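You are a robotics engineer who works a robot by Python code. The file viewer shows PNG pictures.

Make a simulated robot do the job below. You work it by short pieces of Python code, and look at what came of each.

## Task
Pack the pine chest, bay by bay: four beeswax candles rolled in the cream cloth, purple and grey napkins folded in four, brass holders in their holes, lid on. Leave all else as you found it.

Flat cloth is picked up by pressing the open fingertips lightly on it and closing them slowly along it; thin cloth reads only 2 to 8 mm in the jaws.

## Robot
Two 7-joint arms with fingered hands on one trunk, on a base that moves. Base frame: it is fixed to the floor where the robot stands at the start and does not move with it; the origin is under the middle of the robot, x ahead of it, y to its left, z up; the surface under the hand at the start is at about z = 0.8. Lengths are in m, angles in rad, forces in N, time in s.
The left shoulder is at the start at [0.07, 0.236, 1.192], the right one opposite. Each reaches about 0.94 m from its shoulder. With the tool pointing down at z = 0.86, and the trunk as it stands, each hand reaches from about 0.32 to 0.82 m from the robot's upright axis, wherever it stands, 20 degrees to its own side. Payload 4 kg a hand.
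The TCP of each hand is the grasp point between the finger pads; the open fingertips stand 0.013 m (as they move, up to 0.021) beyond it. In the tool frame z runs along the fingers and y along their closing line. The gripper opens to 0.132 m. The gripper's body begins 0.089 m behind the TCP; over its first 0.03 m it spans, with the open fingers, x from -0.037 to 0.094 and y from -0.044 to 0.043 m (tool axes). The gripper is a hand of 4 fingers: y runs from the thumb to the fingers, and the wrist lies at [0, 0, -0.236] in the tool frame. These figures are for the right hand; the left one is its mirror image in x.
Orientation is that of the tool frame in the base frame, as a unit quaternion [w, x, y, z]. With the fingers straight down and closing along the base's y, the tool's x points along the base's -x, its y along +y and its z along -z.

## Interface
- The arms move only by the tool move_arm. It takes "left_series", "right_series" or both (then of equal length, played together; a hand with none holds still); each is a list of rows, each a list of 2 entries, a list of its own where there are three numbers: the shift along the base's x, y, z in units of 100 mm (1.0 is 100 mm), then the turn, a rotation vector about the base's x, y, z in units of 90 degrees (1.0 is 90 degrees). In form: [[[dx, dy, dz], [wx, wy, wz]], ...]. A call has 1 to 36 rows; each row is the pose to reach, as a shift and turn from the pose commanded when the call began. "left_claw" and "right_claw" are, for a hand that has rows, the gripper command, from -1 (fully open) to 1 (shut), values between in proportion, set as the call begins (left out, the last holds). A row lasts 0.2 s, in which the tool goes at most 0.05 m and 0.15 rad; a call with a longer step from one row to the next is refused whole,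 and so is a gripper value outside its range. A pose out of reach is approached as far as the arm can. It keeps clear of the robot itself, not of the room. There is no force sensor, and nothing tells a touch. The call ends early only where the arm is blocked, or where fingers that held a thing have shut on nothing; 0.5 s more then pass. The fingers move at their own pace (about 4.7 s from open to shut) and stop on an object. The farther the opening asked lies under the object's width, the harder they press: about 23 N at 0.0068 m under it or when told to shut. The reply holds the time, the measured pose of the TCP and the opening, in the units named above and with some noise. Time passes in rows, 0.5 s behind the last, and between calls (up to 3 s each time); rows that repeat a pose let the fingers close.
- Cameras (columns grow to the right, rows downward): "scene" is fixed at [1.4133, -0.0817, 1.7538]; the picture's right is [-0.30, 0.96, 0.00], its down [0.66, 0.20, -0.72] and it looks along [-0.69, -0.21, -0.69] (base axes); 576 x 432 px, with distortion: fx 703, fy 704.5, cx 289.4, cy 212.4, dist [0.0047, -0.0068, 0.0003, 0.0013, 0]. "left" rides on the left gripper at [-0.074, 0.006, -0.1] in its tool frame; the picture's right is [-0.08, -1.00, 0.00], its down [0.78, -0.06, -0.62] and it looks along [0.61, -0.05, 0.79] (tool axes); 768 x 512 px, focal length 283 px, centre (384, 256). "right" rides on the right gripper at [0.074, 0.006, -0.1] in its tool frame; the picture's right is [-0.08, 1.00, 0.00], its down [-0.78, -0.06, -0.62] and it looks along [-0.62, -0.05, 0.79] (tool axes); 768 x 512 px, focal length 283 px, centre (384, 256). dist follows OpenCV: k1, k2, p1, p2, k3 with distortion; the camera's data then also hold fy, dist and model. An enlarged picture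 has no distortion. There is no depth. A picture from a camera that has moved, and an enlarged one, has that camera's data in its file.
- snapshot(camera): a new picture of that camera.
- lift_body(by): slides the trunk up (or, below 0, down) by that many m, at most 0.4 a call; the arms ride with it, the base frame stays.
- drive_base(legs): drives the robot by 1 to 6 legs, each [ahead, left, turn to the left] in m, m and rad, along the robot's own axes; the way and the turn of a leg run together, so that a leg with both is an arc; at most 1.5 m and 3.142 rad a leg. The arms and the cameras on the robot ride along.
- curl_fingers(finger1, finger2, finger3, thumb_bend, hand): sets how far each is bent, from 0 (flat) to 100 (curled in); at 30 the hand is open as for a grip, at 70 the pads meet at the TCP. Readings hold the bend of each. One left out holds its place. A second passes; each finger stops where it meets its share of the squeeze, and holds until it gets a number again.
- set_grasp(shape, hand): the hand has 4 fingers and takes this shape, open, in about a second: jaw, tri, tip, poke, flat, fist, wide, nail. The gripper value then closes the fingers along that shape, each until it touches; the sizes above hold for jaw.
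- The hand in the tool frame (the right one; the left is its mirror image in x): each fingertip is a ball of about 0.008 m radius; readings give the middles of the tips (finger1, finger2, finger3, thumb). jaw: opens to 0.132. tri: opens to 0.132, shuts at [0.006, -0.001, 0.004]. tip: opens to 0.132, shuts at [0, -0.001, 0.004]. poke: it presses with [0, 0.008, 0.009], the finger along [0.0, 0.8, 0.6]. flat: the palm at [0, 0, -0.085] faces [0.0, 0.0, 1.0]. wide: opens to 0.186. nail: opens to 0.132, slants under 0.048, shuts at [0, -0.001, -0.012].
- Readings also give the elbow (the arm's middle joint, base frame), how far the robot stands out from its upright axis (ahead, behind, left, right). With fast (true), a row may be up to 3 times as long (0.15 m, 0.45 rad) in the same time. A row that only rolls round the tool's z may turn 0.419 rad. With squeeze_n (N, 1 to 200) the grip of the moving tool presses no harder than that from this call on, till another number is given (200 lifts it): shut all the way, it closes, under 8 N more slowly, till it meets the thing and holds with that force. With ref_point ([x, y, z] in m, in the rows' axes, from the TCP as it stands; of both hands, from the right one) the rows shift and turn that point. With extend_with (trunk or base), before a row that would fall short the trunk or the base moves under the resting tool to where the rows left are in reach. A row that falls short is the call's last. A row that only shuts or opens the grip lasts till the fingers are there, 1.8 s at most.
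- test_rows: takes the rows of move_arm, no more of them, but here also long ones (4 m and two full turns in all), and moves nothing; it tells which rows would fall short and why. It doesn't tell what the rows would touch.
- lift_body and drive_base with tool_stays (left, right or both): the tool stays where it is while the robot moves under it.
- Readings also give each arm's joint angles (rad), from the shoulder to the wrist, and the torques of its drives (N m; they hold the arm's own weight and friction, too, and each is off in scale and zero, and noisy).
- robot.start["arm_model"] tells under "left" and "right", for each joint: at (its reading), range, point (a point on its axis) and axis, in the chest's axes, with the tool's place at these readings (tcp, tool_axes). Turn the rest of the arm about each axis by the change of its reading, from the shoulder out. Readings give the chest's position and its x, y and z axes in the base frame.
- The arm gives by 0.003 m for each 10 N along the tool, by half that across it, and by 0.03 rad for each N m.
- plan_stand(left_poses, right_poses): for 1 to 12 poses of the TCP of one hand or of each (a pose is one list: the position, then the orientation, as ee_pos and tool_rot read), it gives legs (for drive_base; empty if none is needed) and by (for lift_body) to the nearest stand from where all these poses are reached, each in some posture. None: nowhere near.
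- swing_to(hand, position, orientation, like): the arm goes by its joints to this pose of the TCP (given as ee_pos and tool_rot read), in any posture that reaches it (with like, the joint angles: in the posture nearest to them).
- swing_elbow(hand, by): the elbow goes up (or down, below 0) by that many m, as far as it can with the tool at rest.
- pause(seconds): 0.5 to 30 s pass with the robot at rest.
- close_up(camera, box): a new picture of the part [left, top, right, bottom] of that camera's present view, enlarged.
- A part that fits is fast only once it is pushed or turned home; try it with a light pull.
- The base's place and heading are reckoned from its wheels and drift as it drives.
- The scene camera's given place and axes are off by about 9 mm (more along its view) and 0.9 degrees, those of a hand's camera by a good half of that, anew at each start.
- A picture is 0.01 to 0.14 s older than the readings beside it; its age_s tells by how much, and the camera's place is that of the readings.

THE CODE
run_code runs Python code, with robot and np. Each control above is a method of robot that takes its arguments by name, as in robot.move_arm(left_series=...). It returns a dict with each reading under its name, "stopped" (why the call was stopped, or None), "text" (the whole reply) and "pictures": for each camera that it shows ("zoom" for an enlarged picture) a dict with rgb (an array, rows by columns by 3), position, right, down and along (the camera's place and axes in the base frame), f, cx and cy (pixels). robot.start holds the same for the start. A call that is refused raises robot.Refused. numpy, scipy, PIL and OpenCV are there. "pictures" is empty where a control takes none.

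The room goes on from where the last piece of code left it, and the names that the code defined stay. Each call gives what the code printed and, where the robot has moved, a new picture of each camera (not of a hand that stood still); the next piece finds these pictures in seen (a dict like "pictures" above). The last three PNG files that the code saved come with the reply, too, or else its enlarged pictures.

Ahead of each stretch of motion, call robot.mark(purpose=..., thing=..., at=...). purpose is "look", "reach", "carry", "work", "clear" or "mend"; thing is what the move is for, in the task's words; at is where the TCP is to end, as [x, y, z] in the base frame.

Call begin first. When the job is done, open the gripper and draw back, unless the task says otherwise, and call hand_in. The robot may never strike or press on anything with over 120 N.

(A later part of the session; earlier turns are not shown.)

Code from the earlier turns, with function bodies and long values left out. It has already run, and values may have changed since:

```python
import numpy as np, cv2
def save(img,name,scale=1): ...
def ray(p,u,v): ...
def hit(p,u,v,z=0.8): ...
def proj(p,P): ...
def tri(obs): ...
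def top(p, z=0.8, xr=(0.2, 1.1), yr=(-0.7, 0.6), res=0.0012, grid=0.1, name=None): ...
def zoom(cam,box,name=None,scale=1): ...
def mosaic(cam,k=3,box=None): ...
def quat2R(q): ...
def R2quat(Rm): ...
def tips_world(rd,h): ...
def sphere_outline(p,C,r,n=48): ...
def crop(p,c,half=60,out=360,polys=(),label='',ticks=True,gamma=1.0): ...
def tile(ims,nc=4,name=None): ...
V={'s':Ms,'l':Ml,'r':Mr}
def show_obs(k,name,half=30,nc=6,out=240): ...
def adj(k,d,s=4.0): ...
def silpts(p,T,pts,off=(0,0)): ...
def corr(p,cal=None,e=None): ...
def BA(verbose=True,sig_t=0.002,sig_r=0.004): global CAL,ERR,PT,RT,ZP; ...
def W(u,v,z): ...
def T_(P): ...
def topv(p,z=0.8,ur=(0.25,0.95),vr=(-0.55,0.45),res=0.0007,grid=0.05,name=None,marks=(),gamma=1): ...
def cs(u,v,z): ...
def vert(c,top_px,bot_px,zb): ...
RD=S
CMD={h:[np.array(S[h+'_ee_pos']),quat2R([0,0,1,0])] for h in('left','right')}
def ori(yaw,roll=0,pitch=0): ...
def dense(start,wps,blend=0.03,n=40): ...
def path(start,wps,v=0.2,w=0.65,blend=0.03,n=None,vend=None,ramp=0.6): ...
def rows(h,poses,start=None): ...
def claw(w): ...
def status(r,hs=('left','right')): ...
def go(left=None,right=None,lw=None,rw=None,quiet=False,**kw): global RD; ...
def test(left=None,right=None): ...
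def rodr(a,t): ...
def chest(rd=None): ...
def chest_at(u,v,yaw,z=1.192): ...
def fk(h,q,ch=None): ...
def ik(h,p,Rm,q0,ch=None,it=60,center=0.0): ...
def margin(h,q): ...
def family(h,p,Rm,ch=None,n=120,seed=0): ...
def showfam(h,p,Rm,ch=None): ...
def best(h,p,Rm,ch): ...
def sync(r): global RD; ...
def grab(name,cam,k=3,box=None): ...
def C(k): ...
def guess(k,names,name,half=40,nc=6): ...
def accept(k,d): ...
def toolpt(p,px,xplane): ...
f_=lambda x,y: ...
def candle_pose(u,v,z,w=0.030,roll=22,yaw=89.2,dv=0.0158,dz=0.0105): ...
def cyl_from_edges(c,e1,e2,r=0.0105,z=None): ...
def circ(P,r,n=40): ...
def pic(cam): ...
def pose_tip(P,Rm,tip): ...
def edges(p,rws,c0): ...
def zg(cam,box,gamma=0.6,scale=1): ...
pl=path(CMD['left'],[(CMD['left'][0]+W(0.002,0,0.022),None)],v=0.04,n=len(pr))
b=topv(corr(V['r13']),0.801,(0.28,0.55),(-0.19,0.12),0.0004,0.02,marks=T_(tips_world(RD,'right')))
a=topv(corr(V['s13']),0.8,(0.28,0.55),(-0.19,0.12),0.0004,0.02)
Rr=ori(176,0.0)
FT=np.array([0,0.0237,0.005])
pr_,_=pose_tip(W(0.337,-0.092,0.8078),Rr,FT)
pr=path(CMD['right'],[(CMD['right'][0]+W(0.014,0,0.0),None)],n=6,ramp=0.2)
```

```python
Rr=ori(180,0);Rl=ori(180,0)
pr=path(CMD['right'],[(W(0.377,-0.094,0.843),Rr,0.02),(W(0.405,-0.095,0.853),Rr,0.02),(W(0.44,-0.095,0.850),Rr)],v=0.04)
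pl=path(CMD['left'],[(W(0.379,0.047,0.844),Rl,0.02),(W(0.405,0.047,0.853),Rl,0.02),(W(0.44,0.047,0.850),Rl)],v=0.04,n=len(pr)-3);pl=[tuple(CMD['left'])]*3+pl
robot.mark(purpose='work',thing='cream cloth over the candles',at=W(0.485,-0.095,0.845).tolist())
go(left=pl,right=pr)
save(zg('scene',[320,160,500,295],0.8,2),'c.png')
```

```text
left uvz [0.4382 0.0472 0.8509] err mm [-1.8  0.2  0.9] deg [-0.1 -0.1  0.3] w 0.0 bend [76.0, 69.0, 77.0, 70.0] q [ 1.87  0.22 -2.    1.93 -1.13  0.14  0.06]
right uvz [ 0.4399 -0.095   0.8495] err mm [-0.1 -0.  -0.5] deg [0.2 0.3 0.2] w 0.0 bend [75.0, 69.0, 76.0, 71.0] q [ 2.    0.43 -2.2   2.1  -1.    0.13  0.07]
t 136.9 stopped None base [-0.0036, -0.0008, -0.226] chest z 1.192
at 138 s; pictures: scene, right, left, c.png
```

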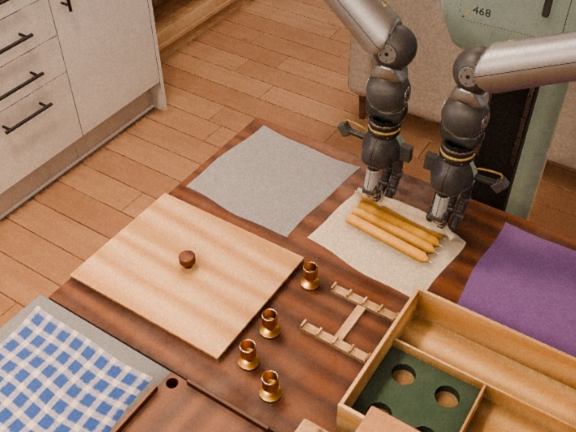

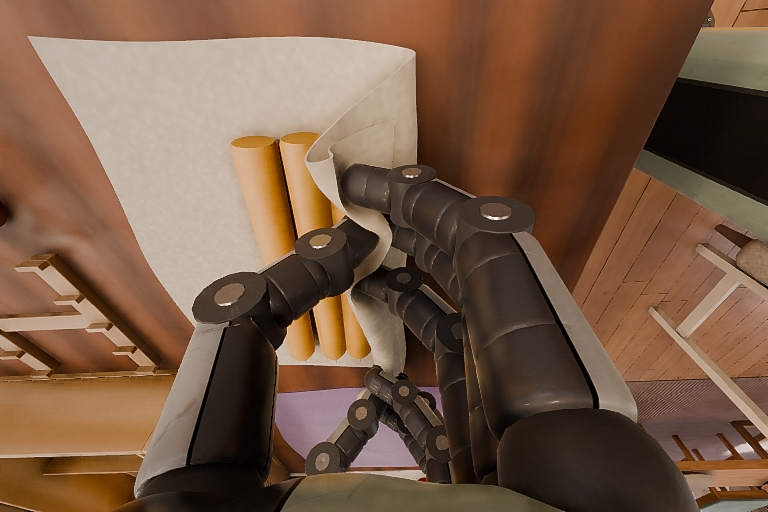

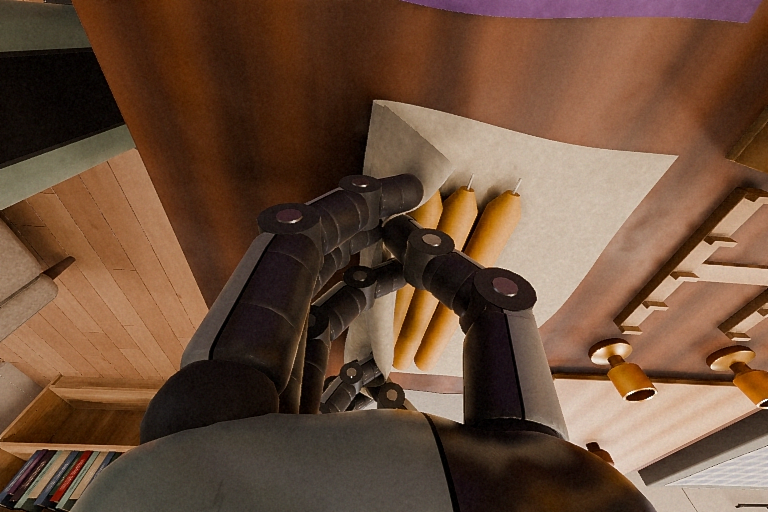

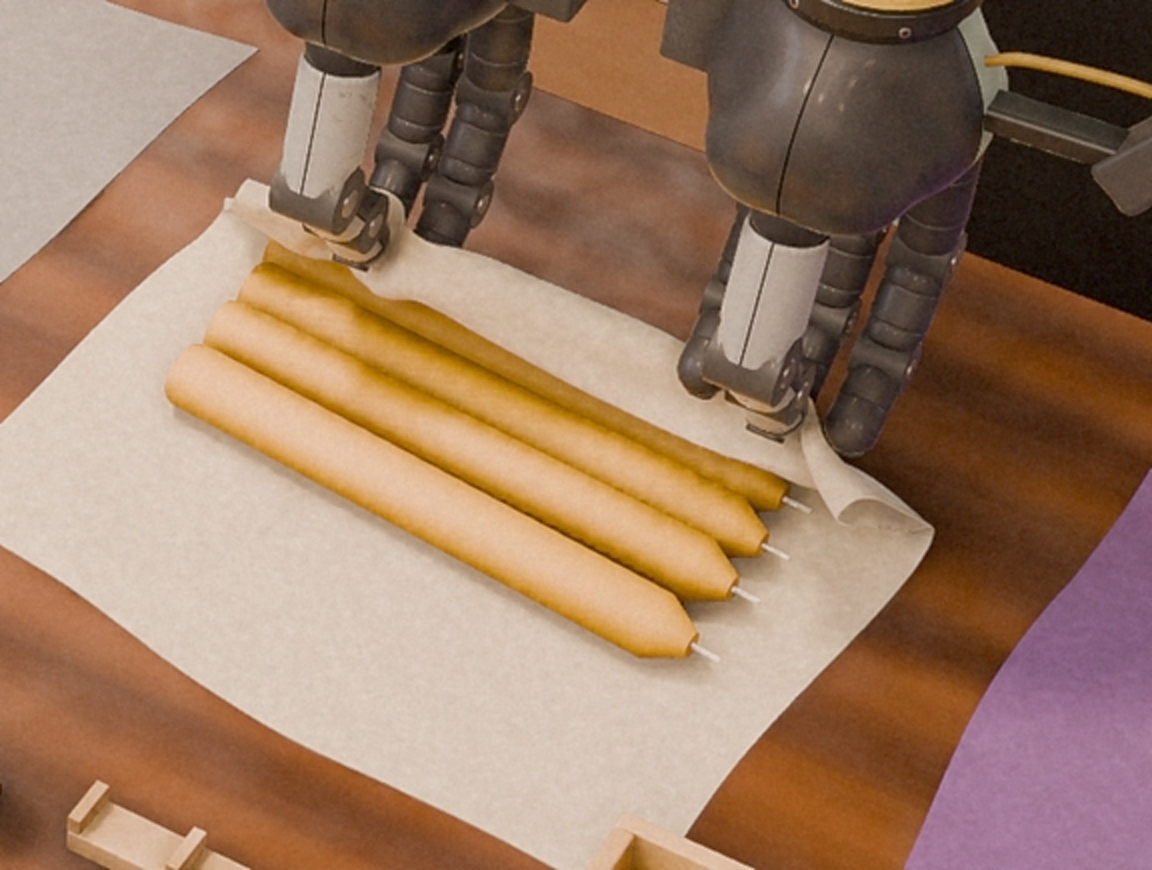

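```python
pr=path(CMD['right'],[(W(0.462,-0.095,0.845),Rr,0.02),(W(0.480,-0.096,0.8415),Rr)],v=0.035)
pl=path(CMD['left'],[(W(0.463,0.047,0.844),Rl,0.02),(W(0.481,0.048,0.840),Rl)],v=0.035,n=len(pr))
go(left=pl,right=pr)
save(zg('scene',[320,160,500,295],0.8,2),'c.png')
save(zg('right',[200,20,560,260],0.8,1.5),'a.png');save(zg('left',[280,60,640,300],0.7,1.5),'b.png')
```

```text
left uvz [0.4793 0.0481 0.8406] err mm [-1.7  0.1  0.6] deg [-0.1 -0.1  0.3] w 0.0 bend [76.0, 69.0, 77.0, 70.0] q [ 1.84  0.19 -2.03  1.77 -1.12  0.18 -0.06]
right uvz [ 0.48   -0.0954  0.8414] err mm [-0.   0.6 -0.1] deg [ 0.1 -0.2  0.1] w 0.0 bend [75.0, 69.0, 76.0, 71.0] q [ 1.97  0.4  -2.22  1.96 -0.99  0.16 -0.03]
t 143.6 stopped None base [-0.0036, -0.0008, -0.226] chest z 1.192
at 147 s; pictures: scene, right, left, c.png, a.png, b.png
```

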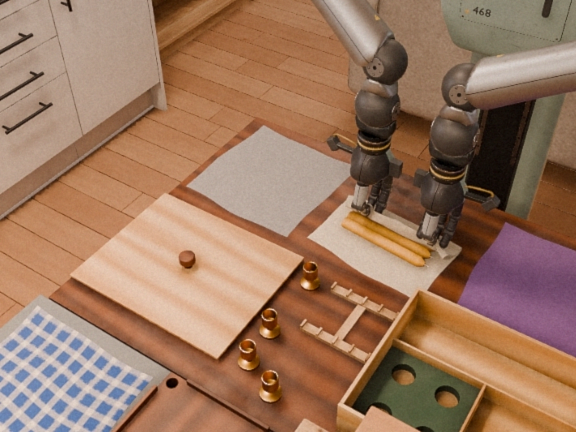

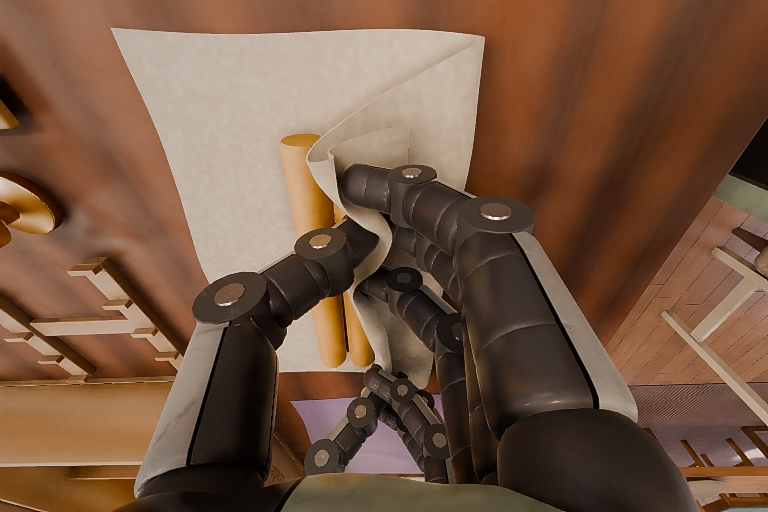

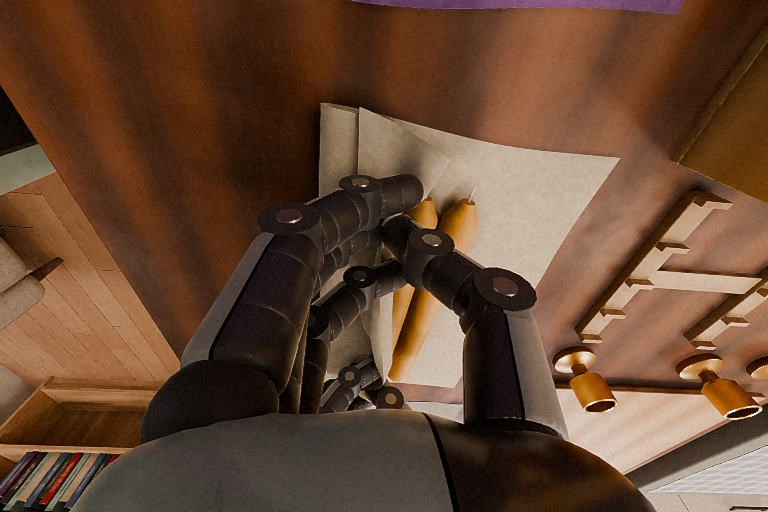

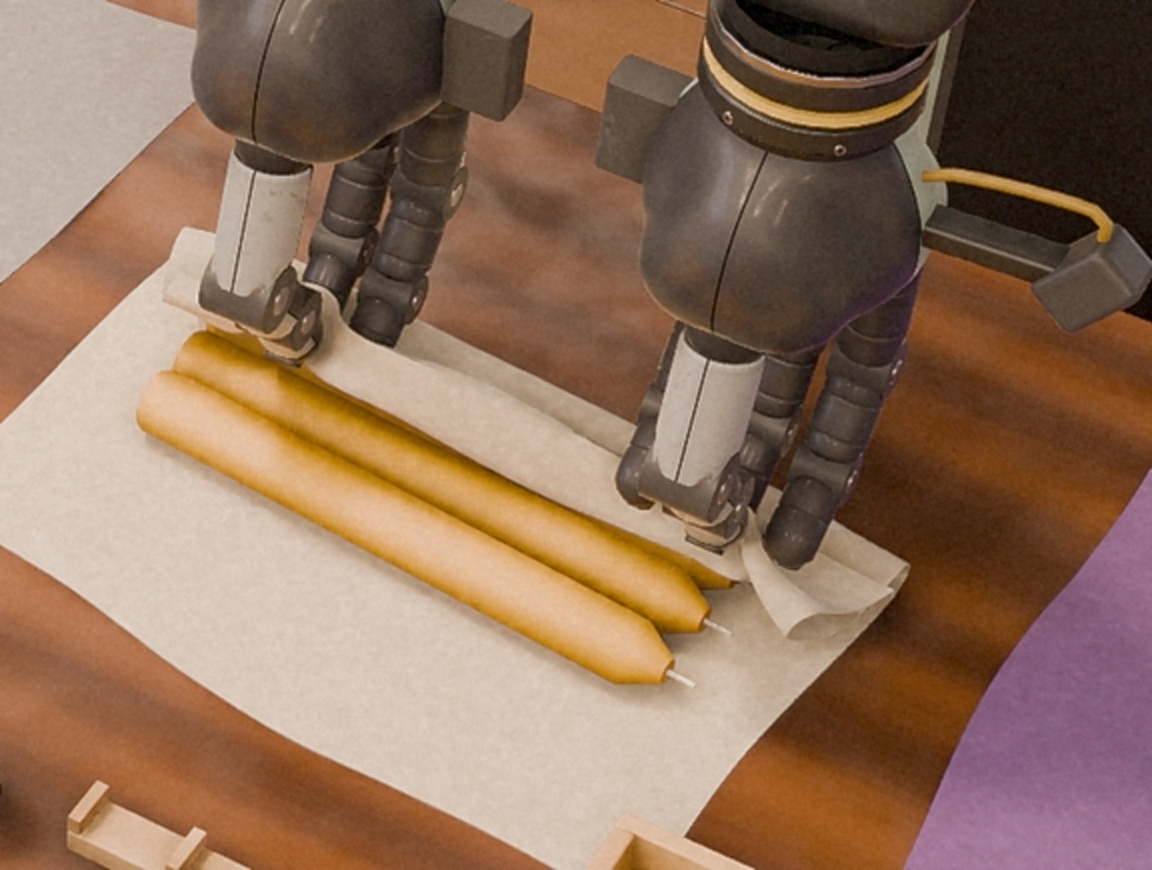

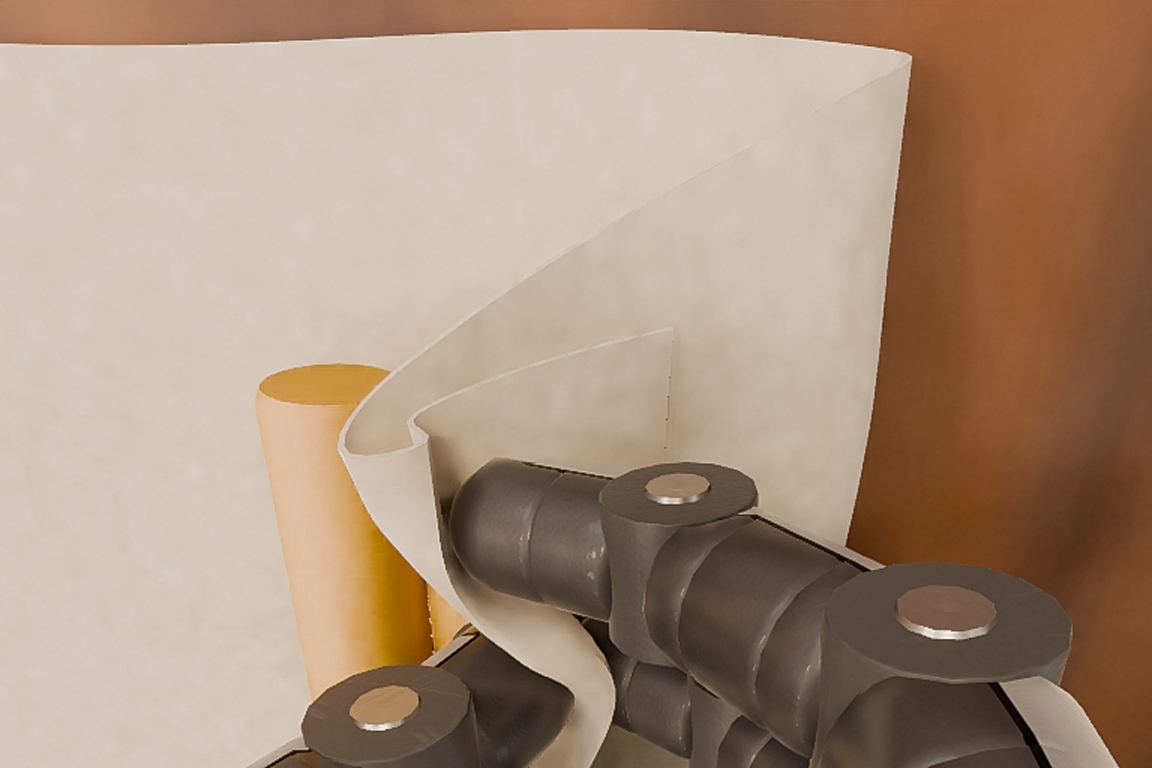

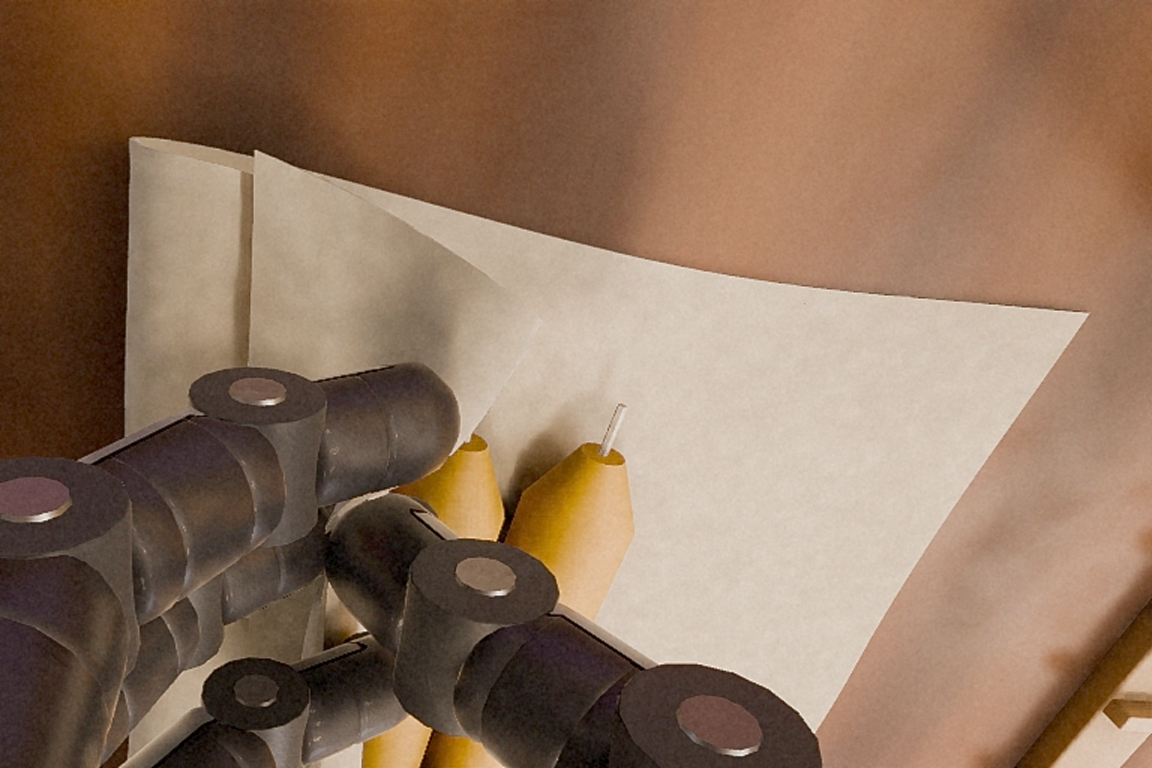

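```python
go(left=[tuple(CMD['left'])],right=[tuple(CMD['right'])],lw=0.024,rw=0.024)
for h in('left','right'): print(T_(tips_world(RD,h)))
save(zg('scene',[320,160,500,295],0.8,2),'c.png')
save(zg('right',[200,20,560,420],0.8,1.5),'a.png');save(zg('left',[280,60,640,420],0.7,1.5),'b.png')
```

```text
left uvz [0.4794 0.0483 0.8407] err mm [-1.6  0.3  0.7] deg [-0.1 -0.1  0.3] w 0.024 bend [63.0, 62.0, 63.0, 63.0] q [ 1.84  0.19 -2.03  1.78 -1.12  0.18 -0.06]
right uvz [ 0.48   -0.0956  0.8414] err mm [ 0.   0.4 -0.1] deg [ 0.1 -0.2  0.1] w 0.024 bend [63.0, 63.0, 63.0, 62.0] q [ 1.97  0.4  -2.22  1.96 -0.99  0.16 -0.03]
t 151.3 stopped None base [-0.0036, -0.0008, -0.226] chest z 1.192
[[0.46   0.0711 0.8358]
 [0.4573 0.0483 0.8351]
 [0.4596 0.0251 0.8359]
 [0.5018 0.0489 0.837 ]]
[[ 0.4596 -0.1188  0.836 ]
 [ 0.4598 -0.095   0.8373]
 [ 0.4609 -0.0728  0.8361]
 [ 0.5019 -0.0948  0.8381]]
at 151 s; pictures: scene, right, left, c.png, a.png, b.png
```

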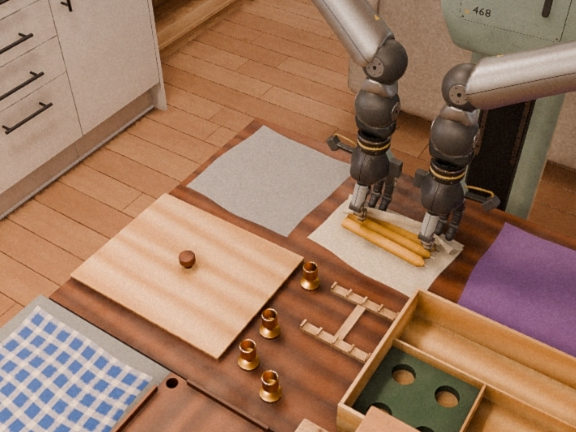

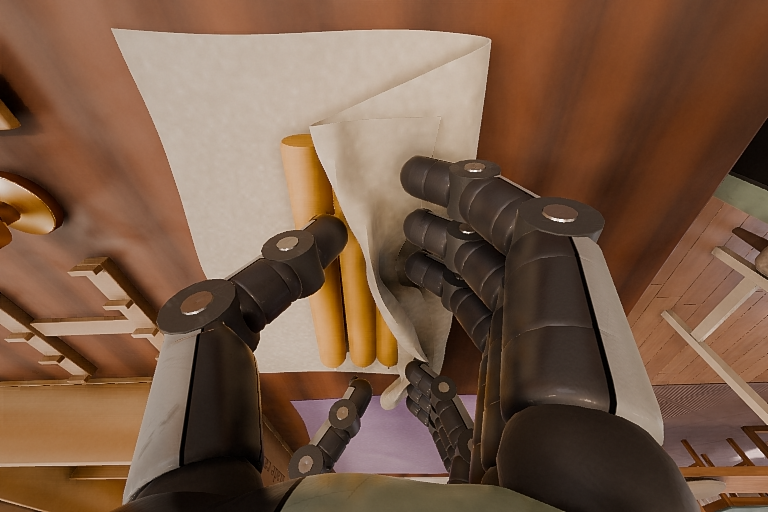

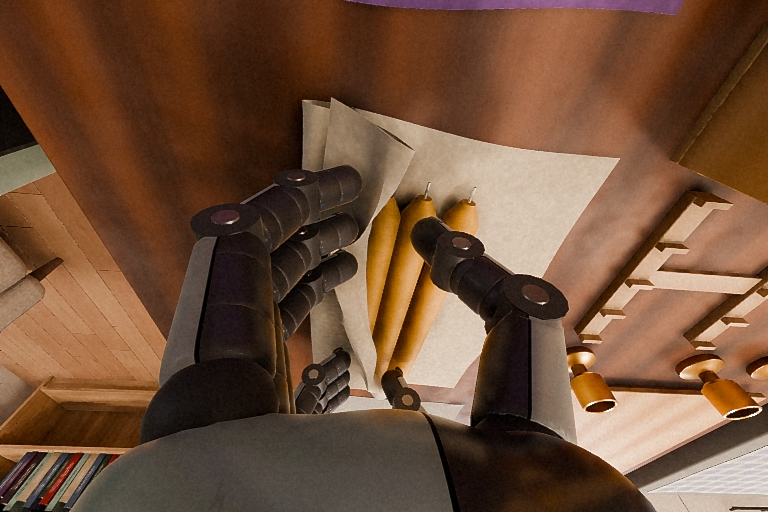

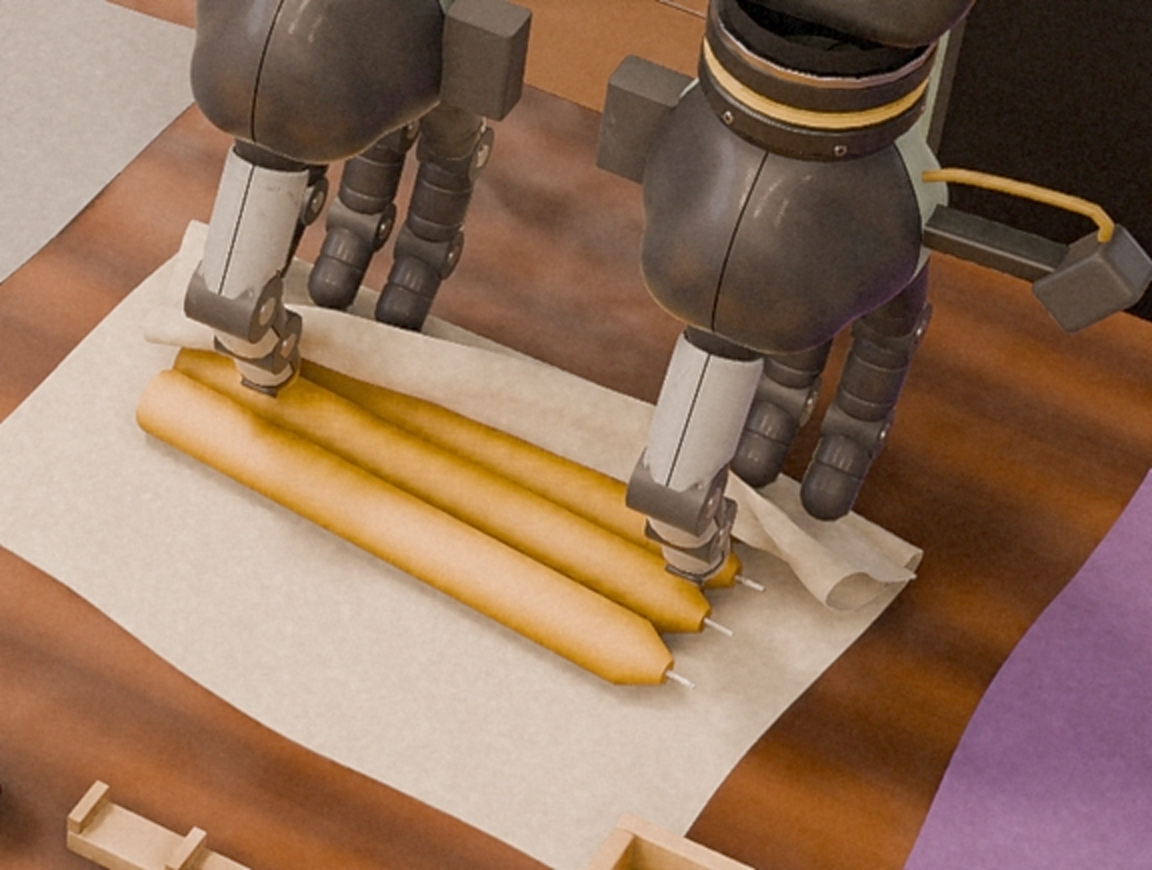

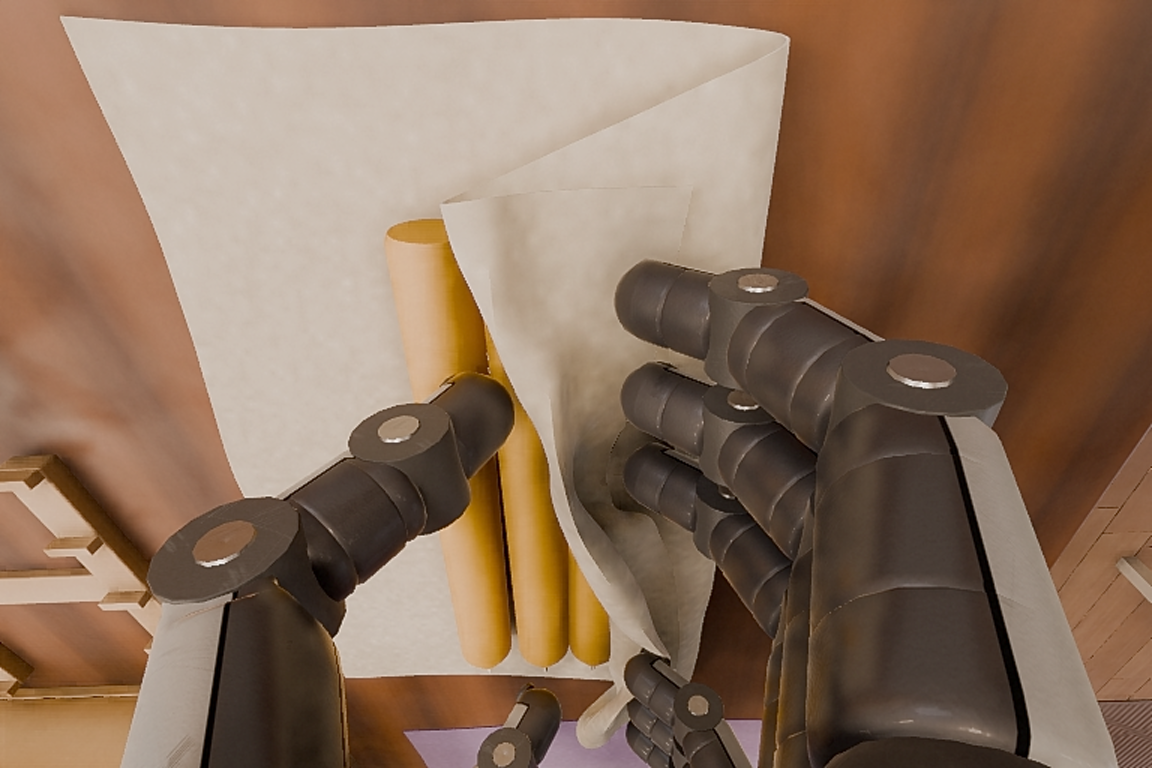

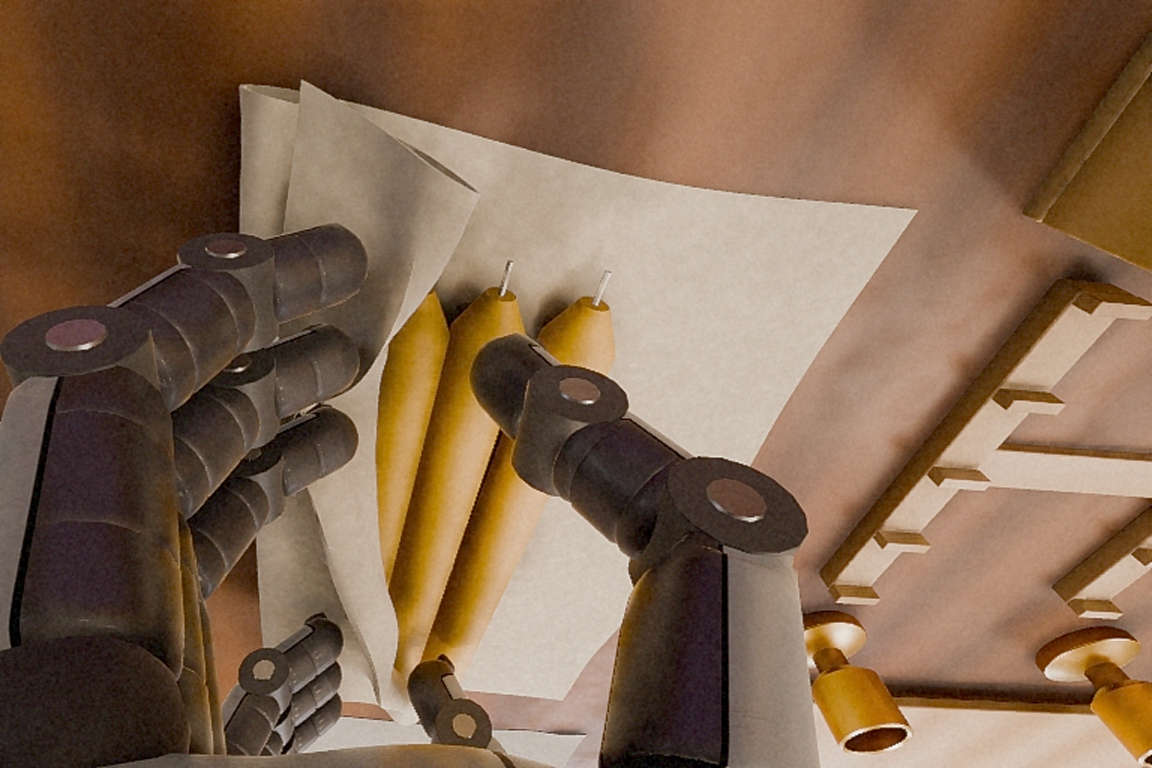

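```python
grab('r14','right',3,[200,0,640,430]);grab('l14','left',3,[200,60,640,430]);grab('s14','scene',6,[320,180,480,290])
def enh(im,clip=3.0):
    lab=cv2.cvtColor(im,cv2.COLOR_RGB2LAB);lab[...,0]=cv2.createCLAHE(clip,(4,4)).apply(cv2.GaussianBlur(lab[...,0],(3,3),0));return cv2.cvtColor(lab,cv2.COLOR_LAB2RGB)
ims=[enh(topv(corr(V[k]),0.8235,(0.39,0.56),(-0.19,0.12),0.00025,0.02,marks=list(T_(tips_world(RD,'right')))+list(T_(tips_world(RD,'left'))))) for k in('r14','l14','s14')]
save(np.vstack(ims[:2]),'a.png');save(ims[2],'b.png')
save(np.hstack([enh(zg('right',[360,280,488,400],0.8,1.3)),enh(zg('left',[270,290,398,410],0.7,1.3))]),'c.png')
```

```text
at 151 s; pictures: a.png, b.png, c.png
```

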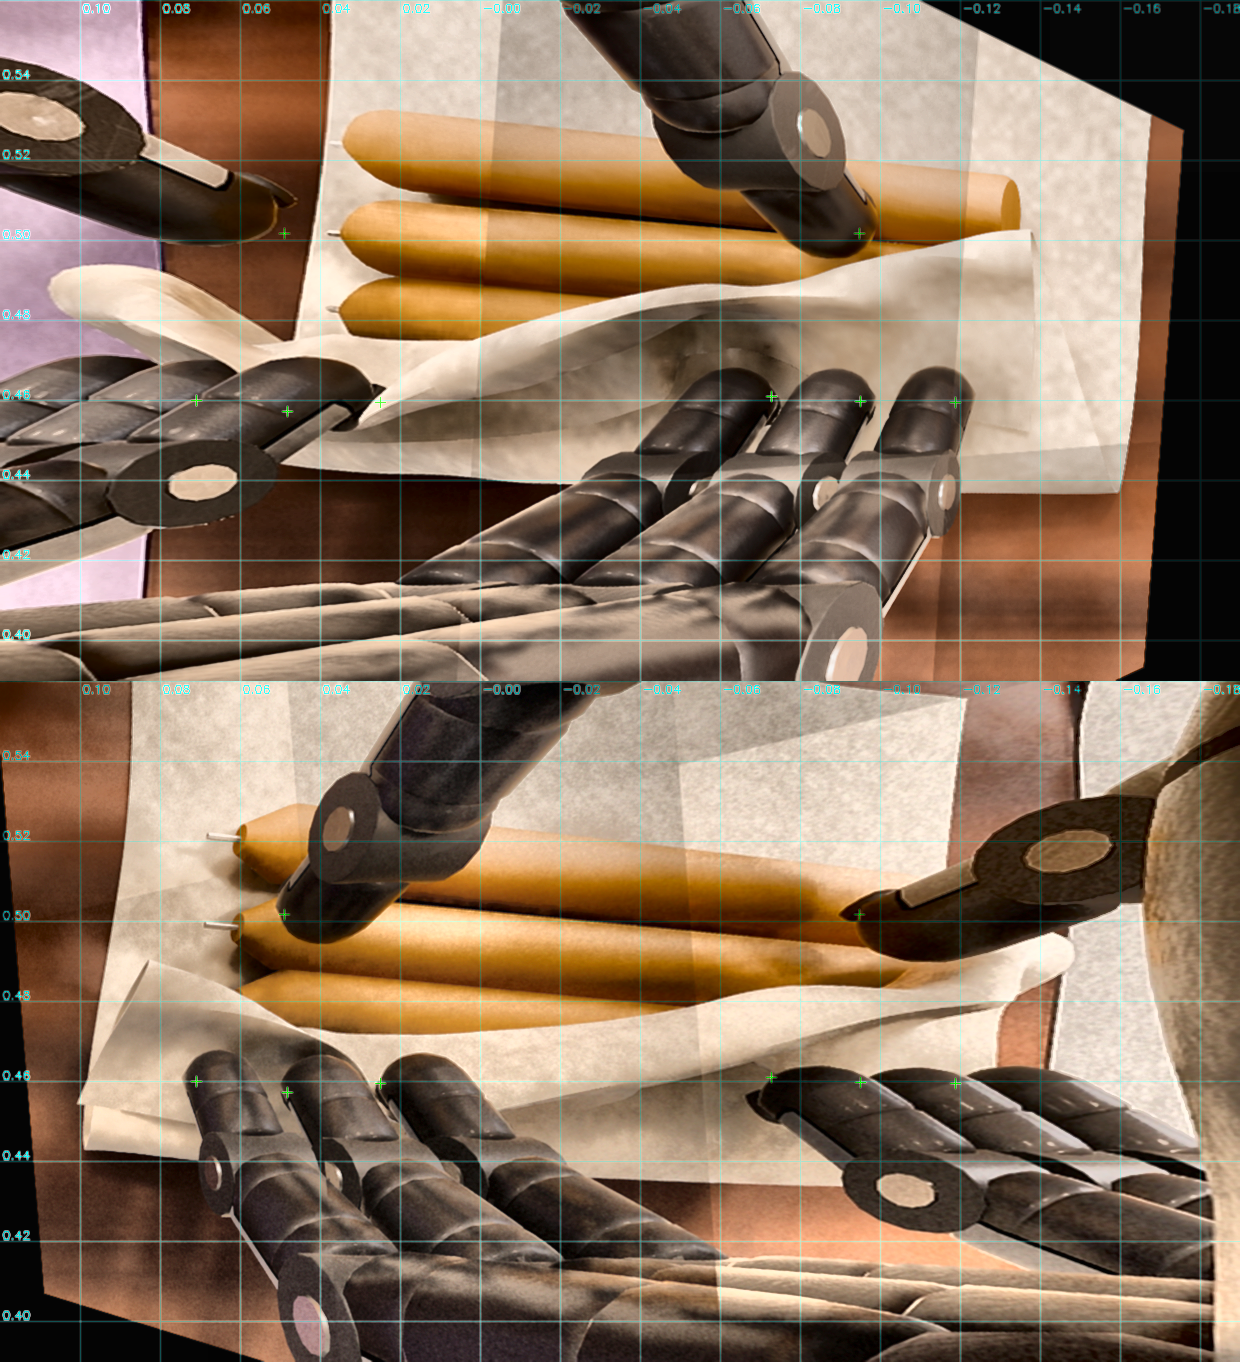

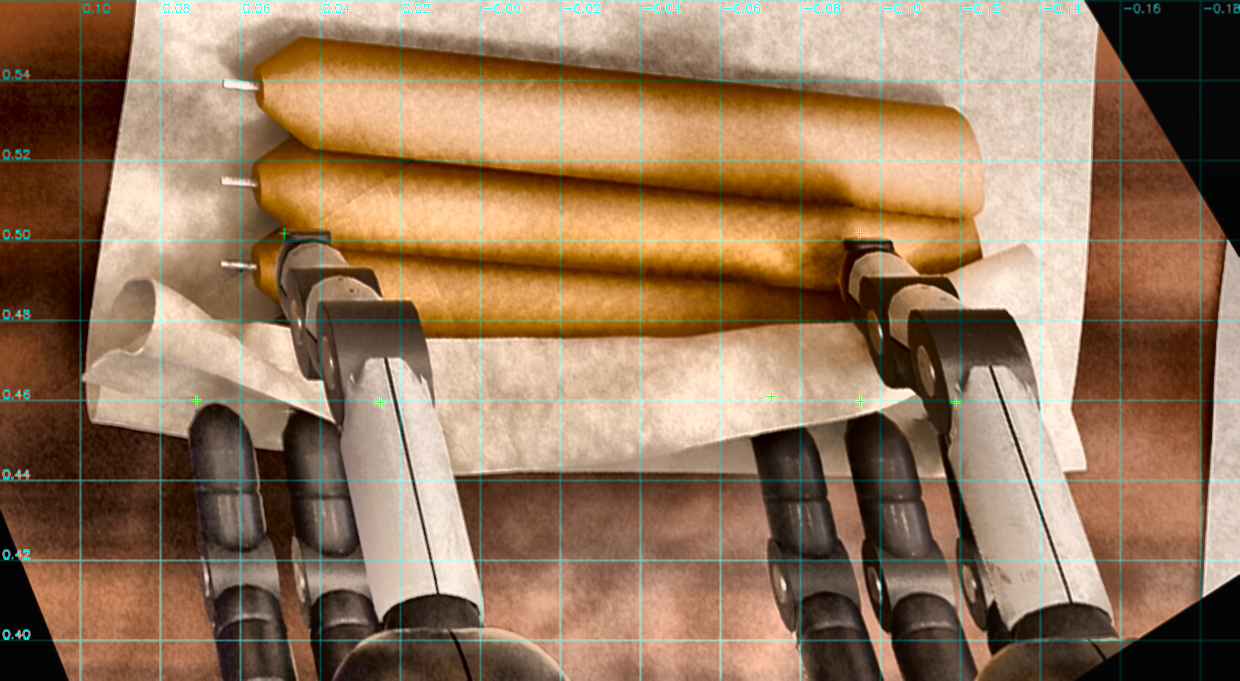

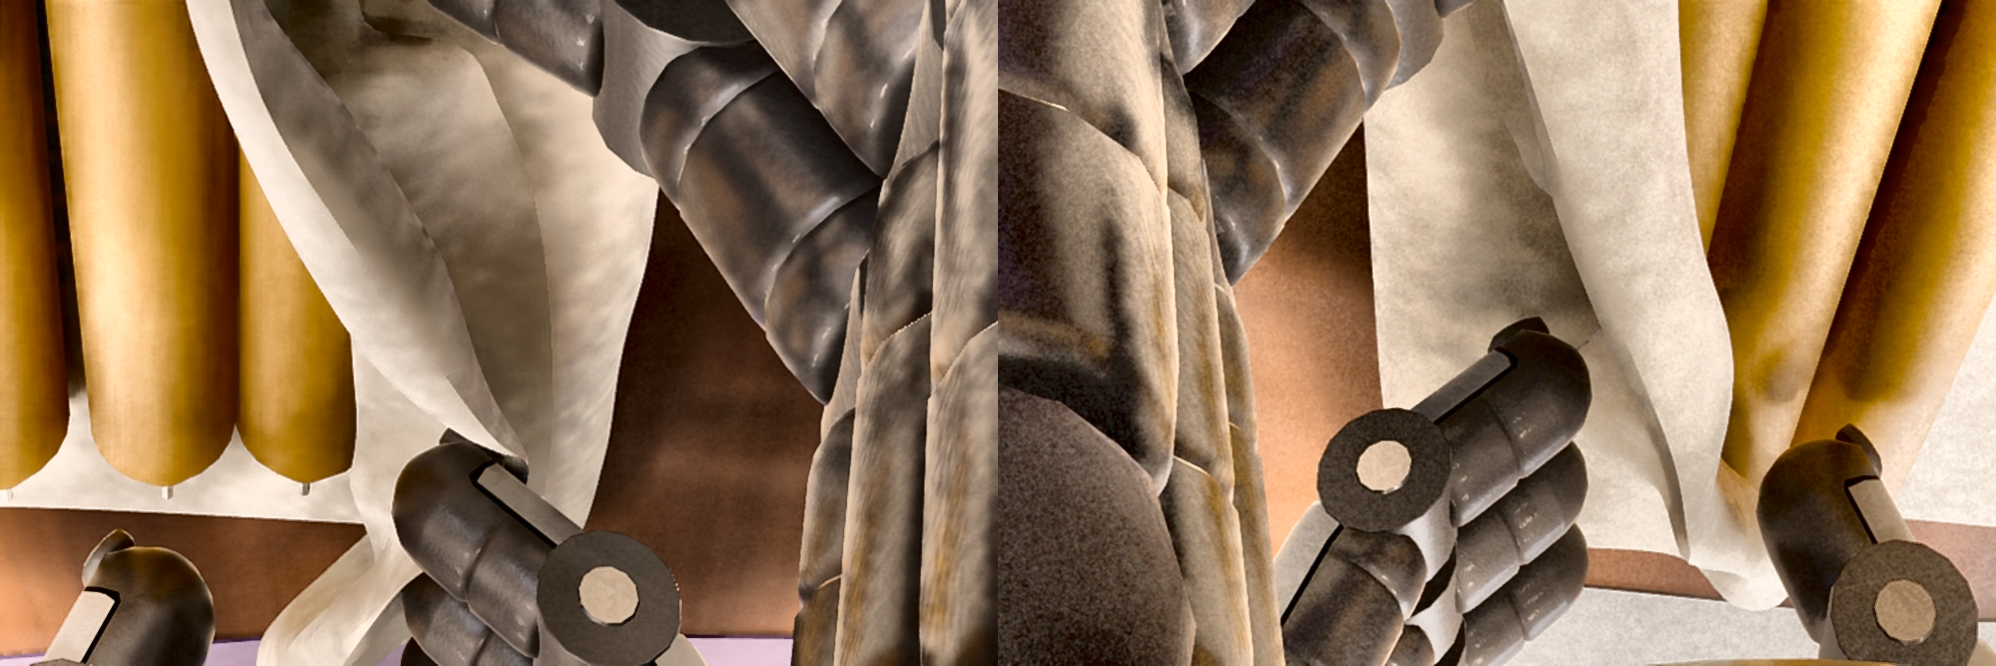

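```python
FT=np.array([0,0.0205,0.005])
Rr=ori(180,-3);Rl=ori(180,-3)
pr=path(CMD['right'],[pose_tip(W(0.462,-0.094,0.8338),Rr,FT)+(0.002,),pose_tip(W(0.505,-0.094,0.8338),Rr,FT)],v=0.035)
pl=path(CMD['left'],[pose_tip(W(0.463,0.045,0.8330),Rl,FT)+(0.002,),pose_tip(W(0.510,0.040,0.8328),Rl,FT)],v=0.035,n=len(pr))
robot.mark(purpose='work',thing='cream cloth over the candles',at=pr[-1][0].tolist())
go(left=pl,right=pr)
for h in('left','right'): print(T_(tips_world(RD,h)))
save(zg('scene',[320,160,500,295],0.8,2),'c.png')
save(enh(zg('right',[200,20,560,420],0.8,1.5),2),'a.png');save(enh(zg('left',[200,60,560,420],0.7,1.5),2),'b.png')
```

```text
left uvz [0.5289 0.0396 0.8393] err mm [-1.3 -0.4  0.4] deg [-0.1 -0.1  0.1] w 0.0248 bend [63.0, 62.0, 63.0, 62.0] q [ 1.84  0.13 -2.07  1.61 -1.09  0.18 -0.14]
right uvz [ 0.5252 -0.0937  0.8402] err mm [-0.   0.3  0.3] deg [0.2 0.1 0.1] w 0.0244 bend [63.0, 63.0, 63.0, 62.0] q [ 1.96  0.37 -2.25  1.84 -0.96  0.16 -0.1 ]
t 153.7 stopped None base [-0.0036, -0.0007, -0.226] chest z 1.1927
[[0.5099 0.0625 0.8334]
 [0.5071 0.0397 0.8325]
 [0.5093 0.0165 0.8334]
 [0.5517 0.0396 0.837 ]]
[[ 0.505  -0.1169  0.8338]
 [ 0.5051 -0.0931  0.8352]
 [ 0.5057 -0.0707  0.8343]
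 [ 0.5471 -0.0928  0.8379]]
at 156 s; pictures: scene, right, left, c.png, a.png, b.png
```

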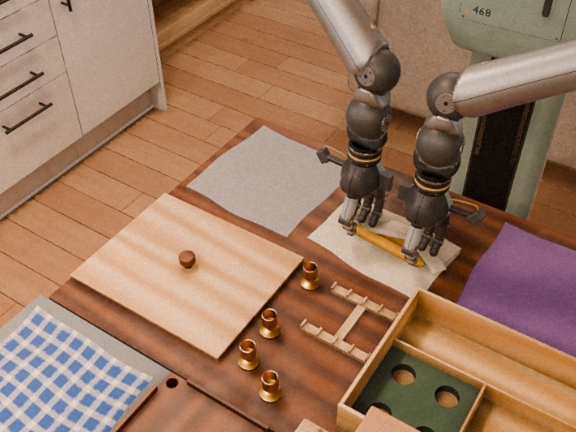

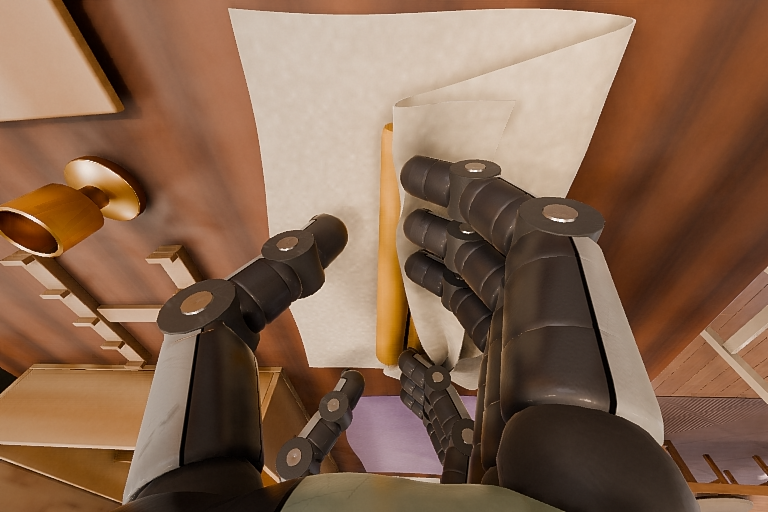

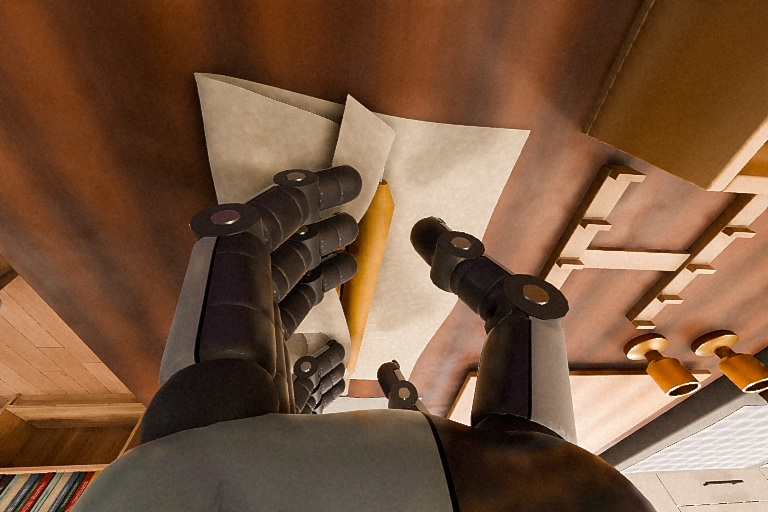

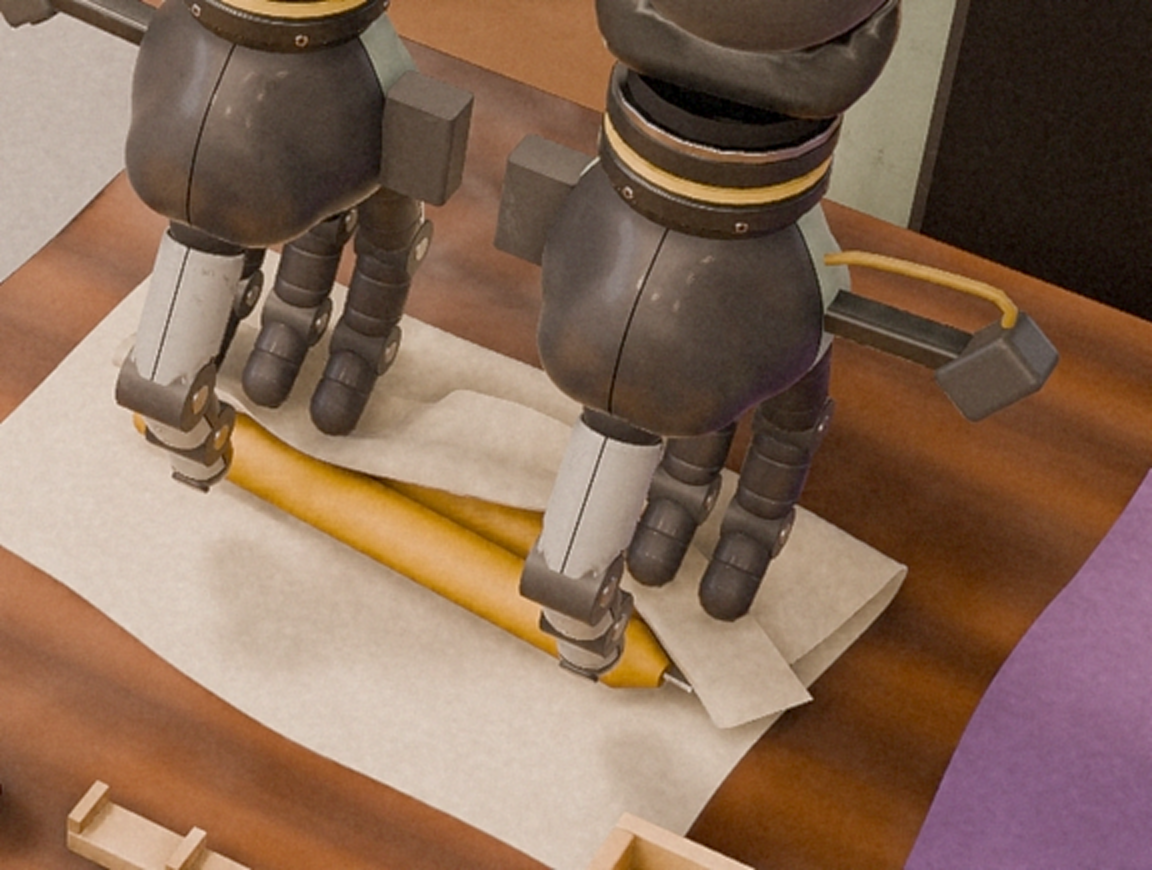

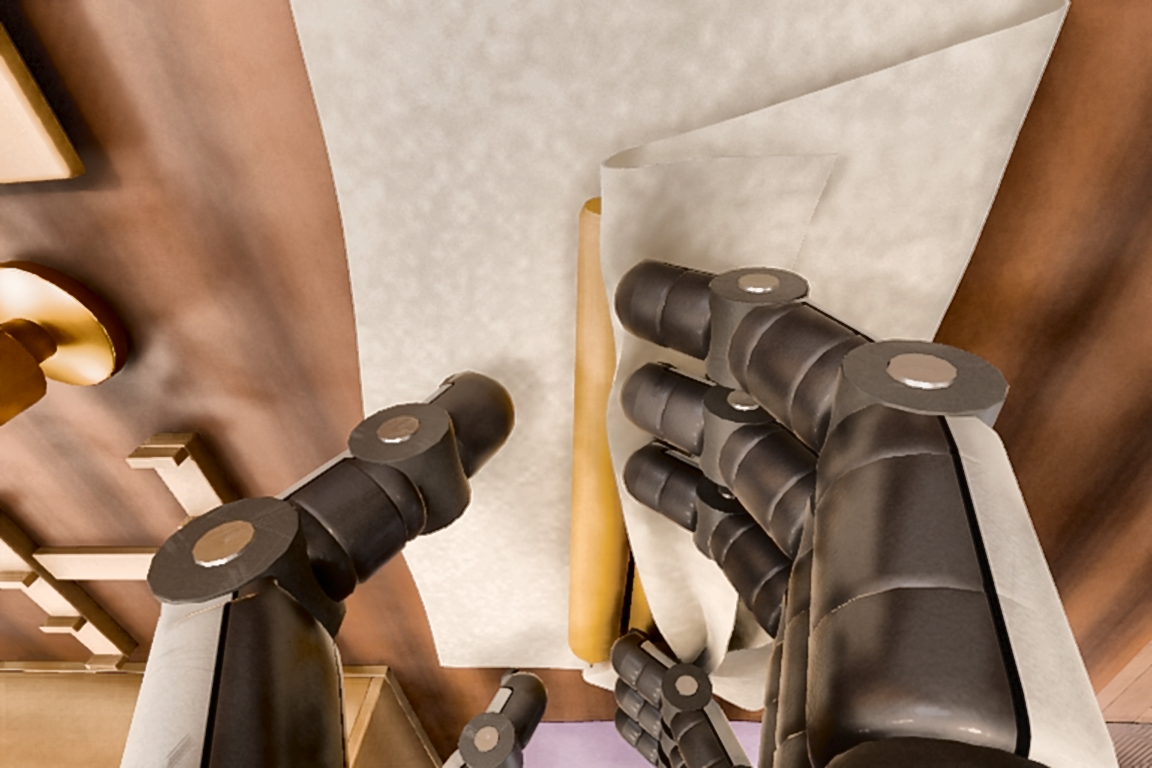

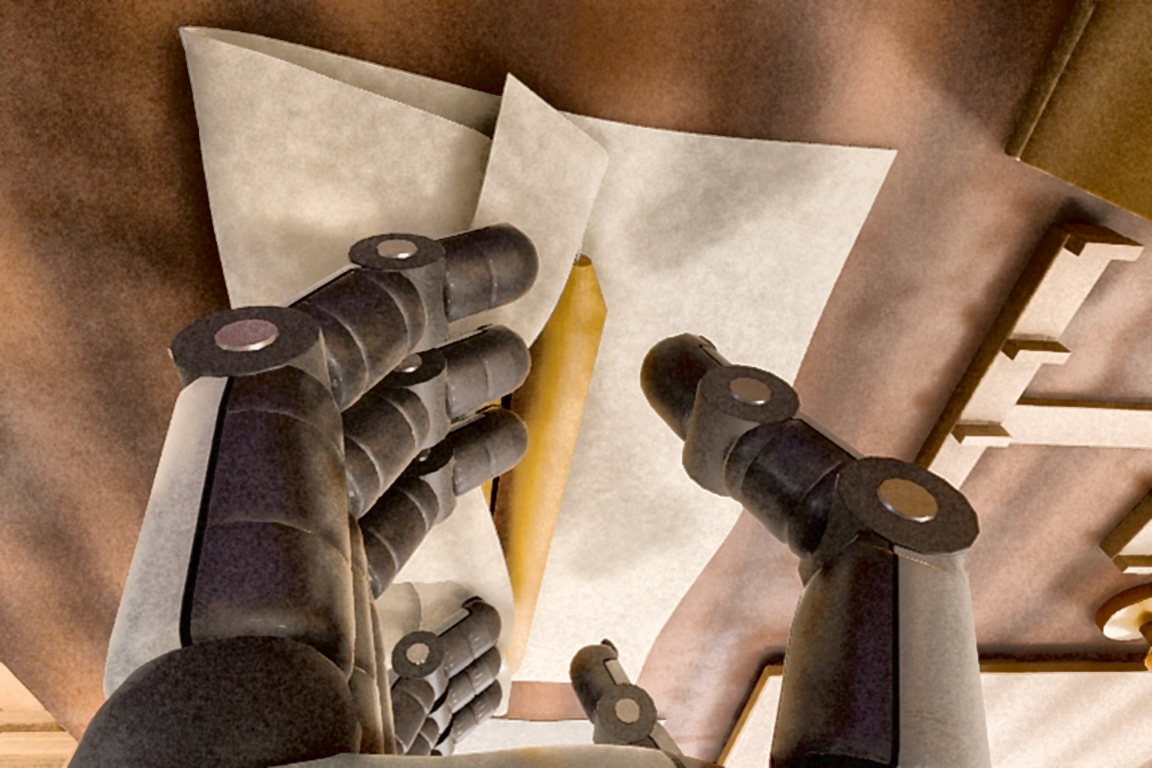

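```python
grab('r15','right',3,[200,0,700,430]);grab('l15','left',3,[150,60,640,430]);grab('s15','scene',6,[320,180,480,290])
ims=[enh(topv(corr(V[k]),0.8245,(0.41,0.57),(-0.19,0.12),0.00025,0.02,marks=list(T_(tips_world(RD,'right')))+list(T_(tips_world(RD,'left'))))) for k in('r15','l15','s15')]
save(np.vstack(ims[:2]),'a.png');save(ims[2],'b.png')
```

```text
at 158 s; pictures: a.png, b.png
```

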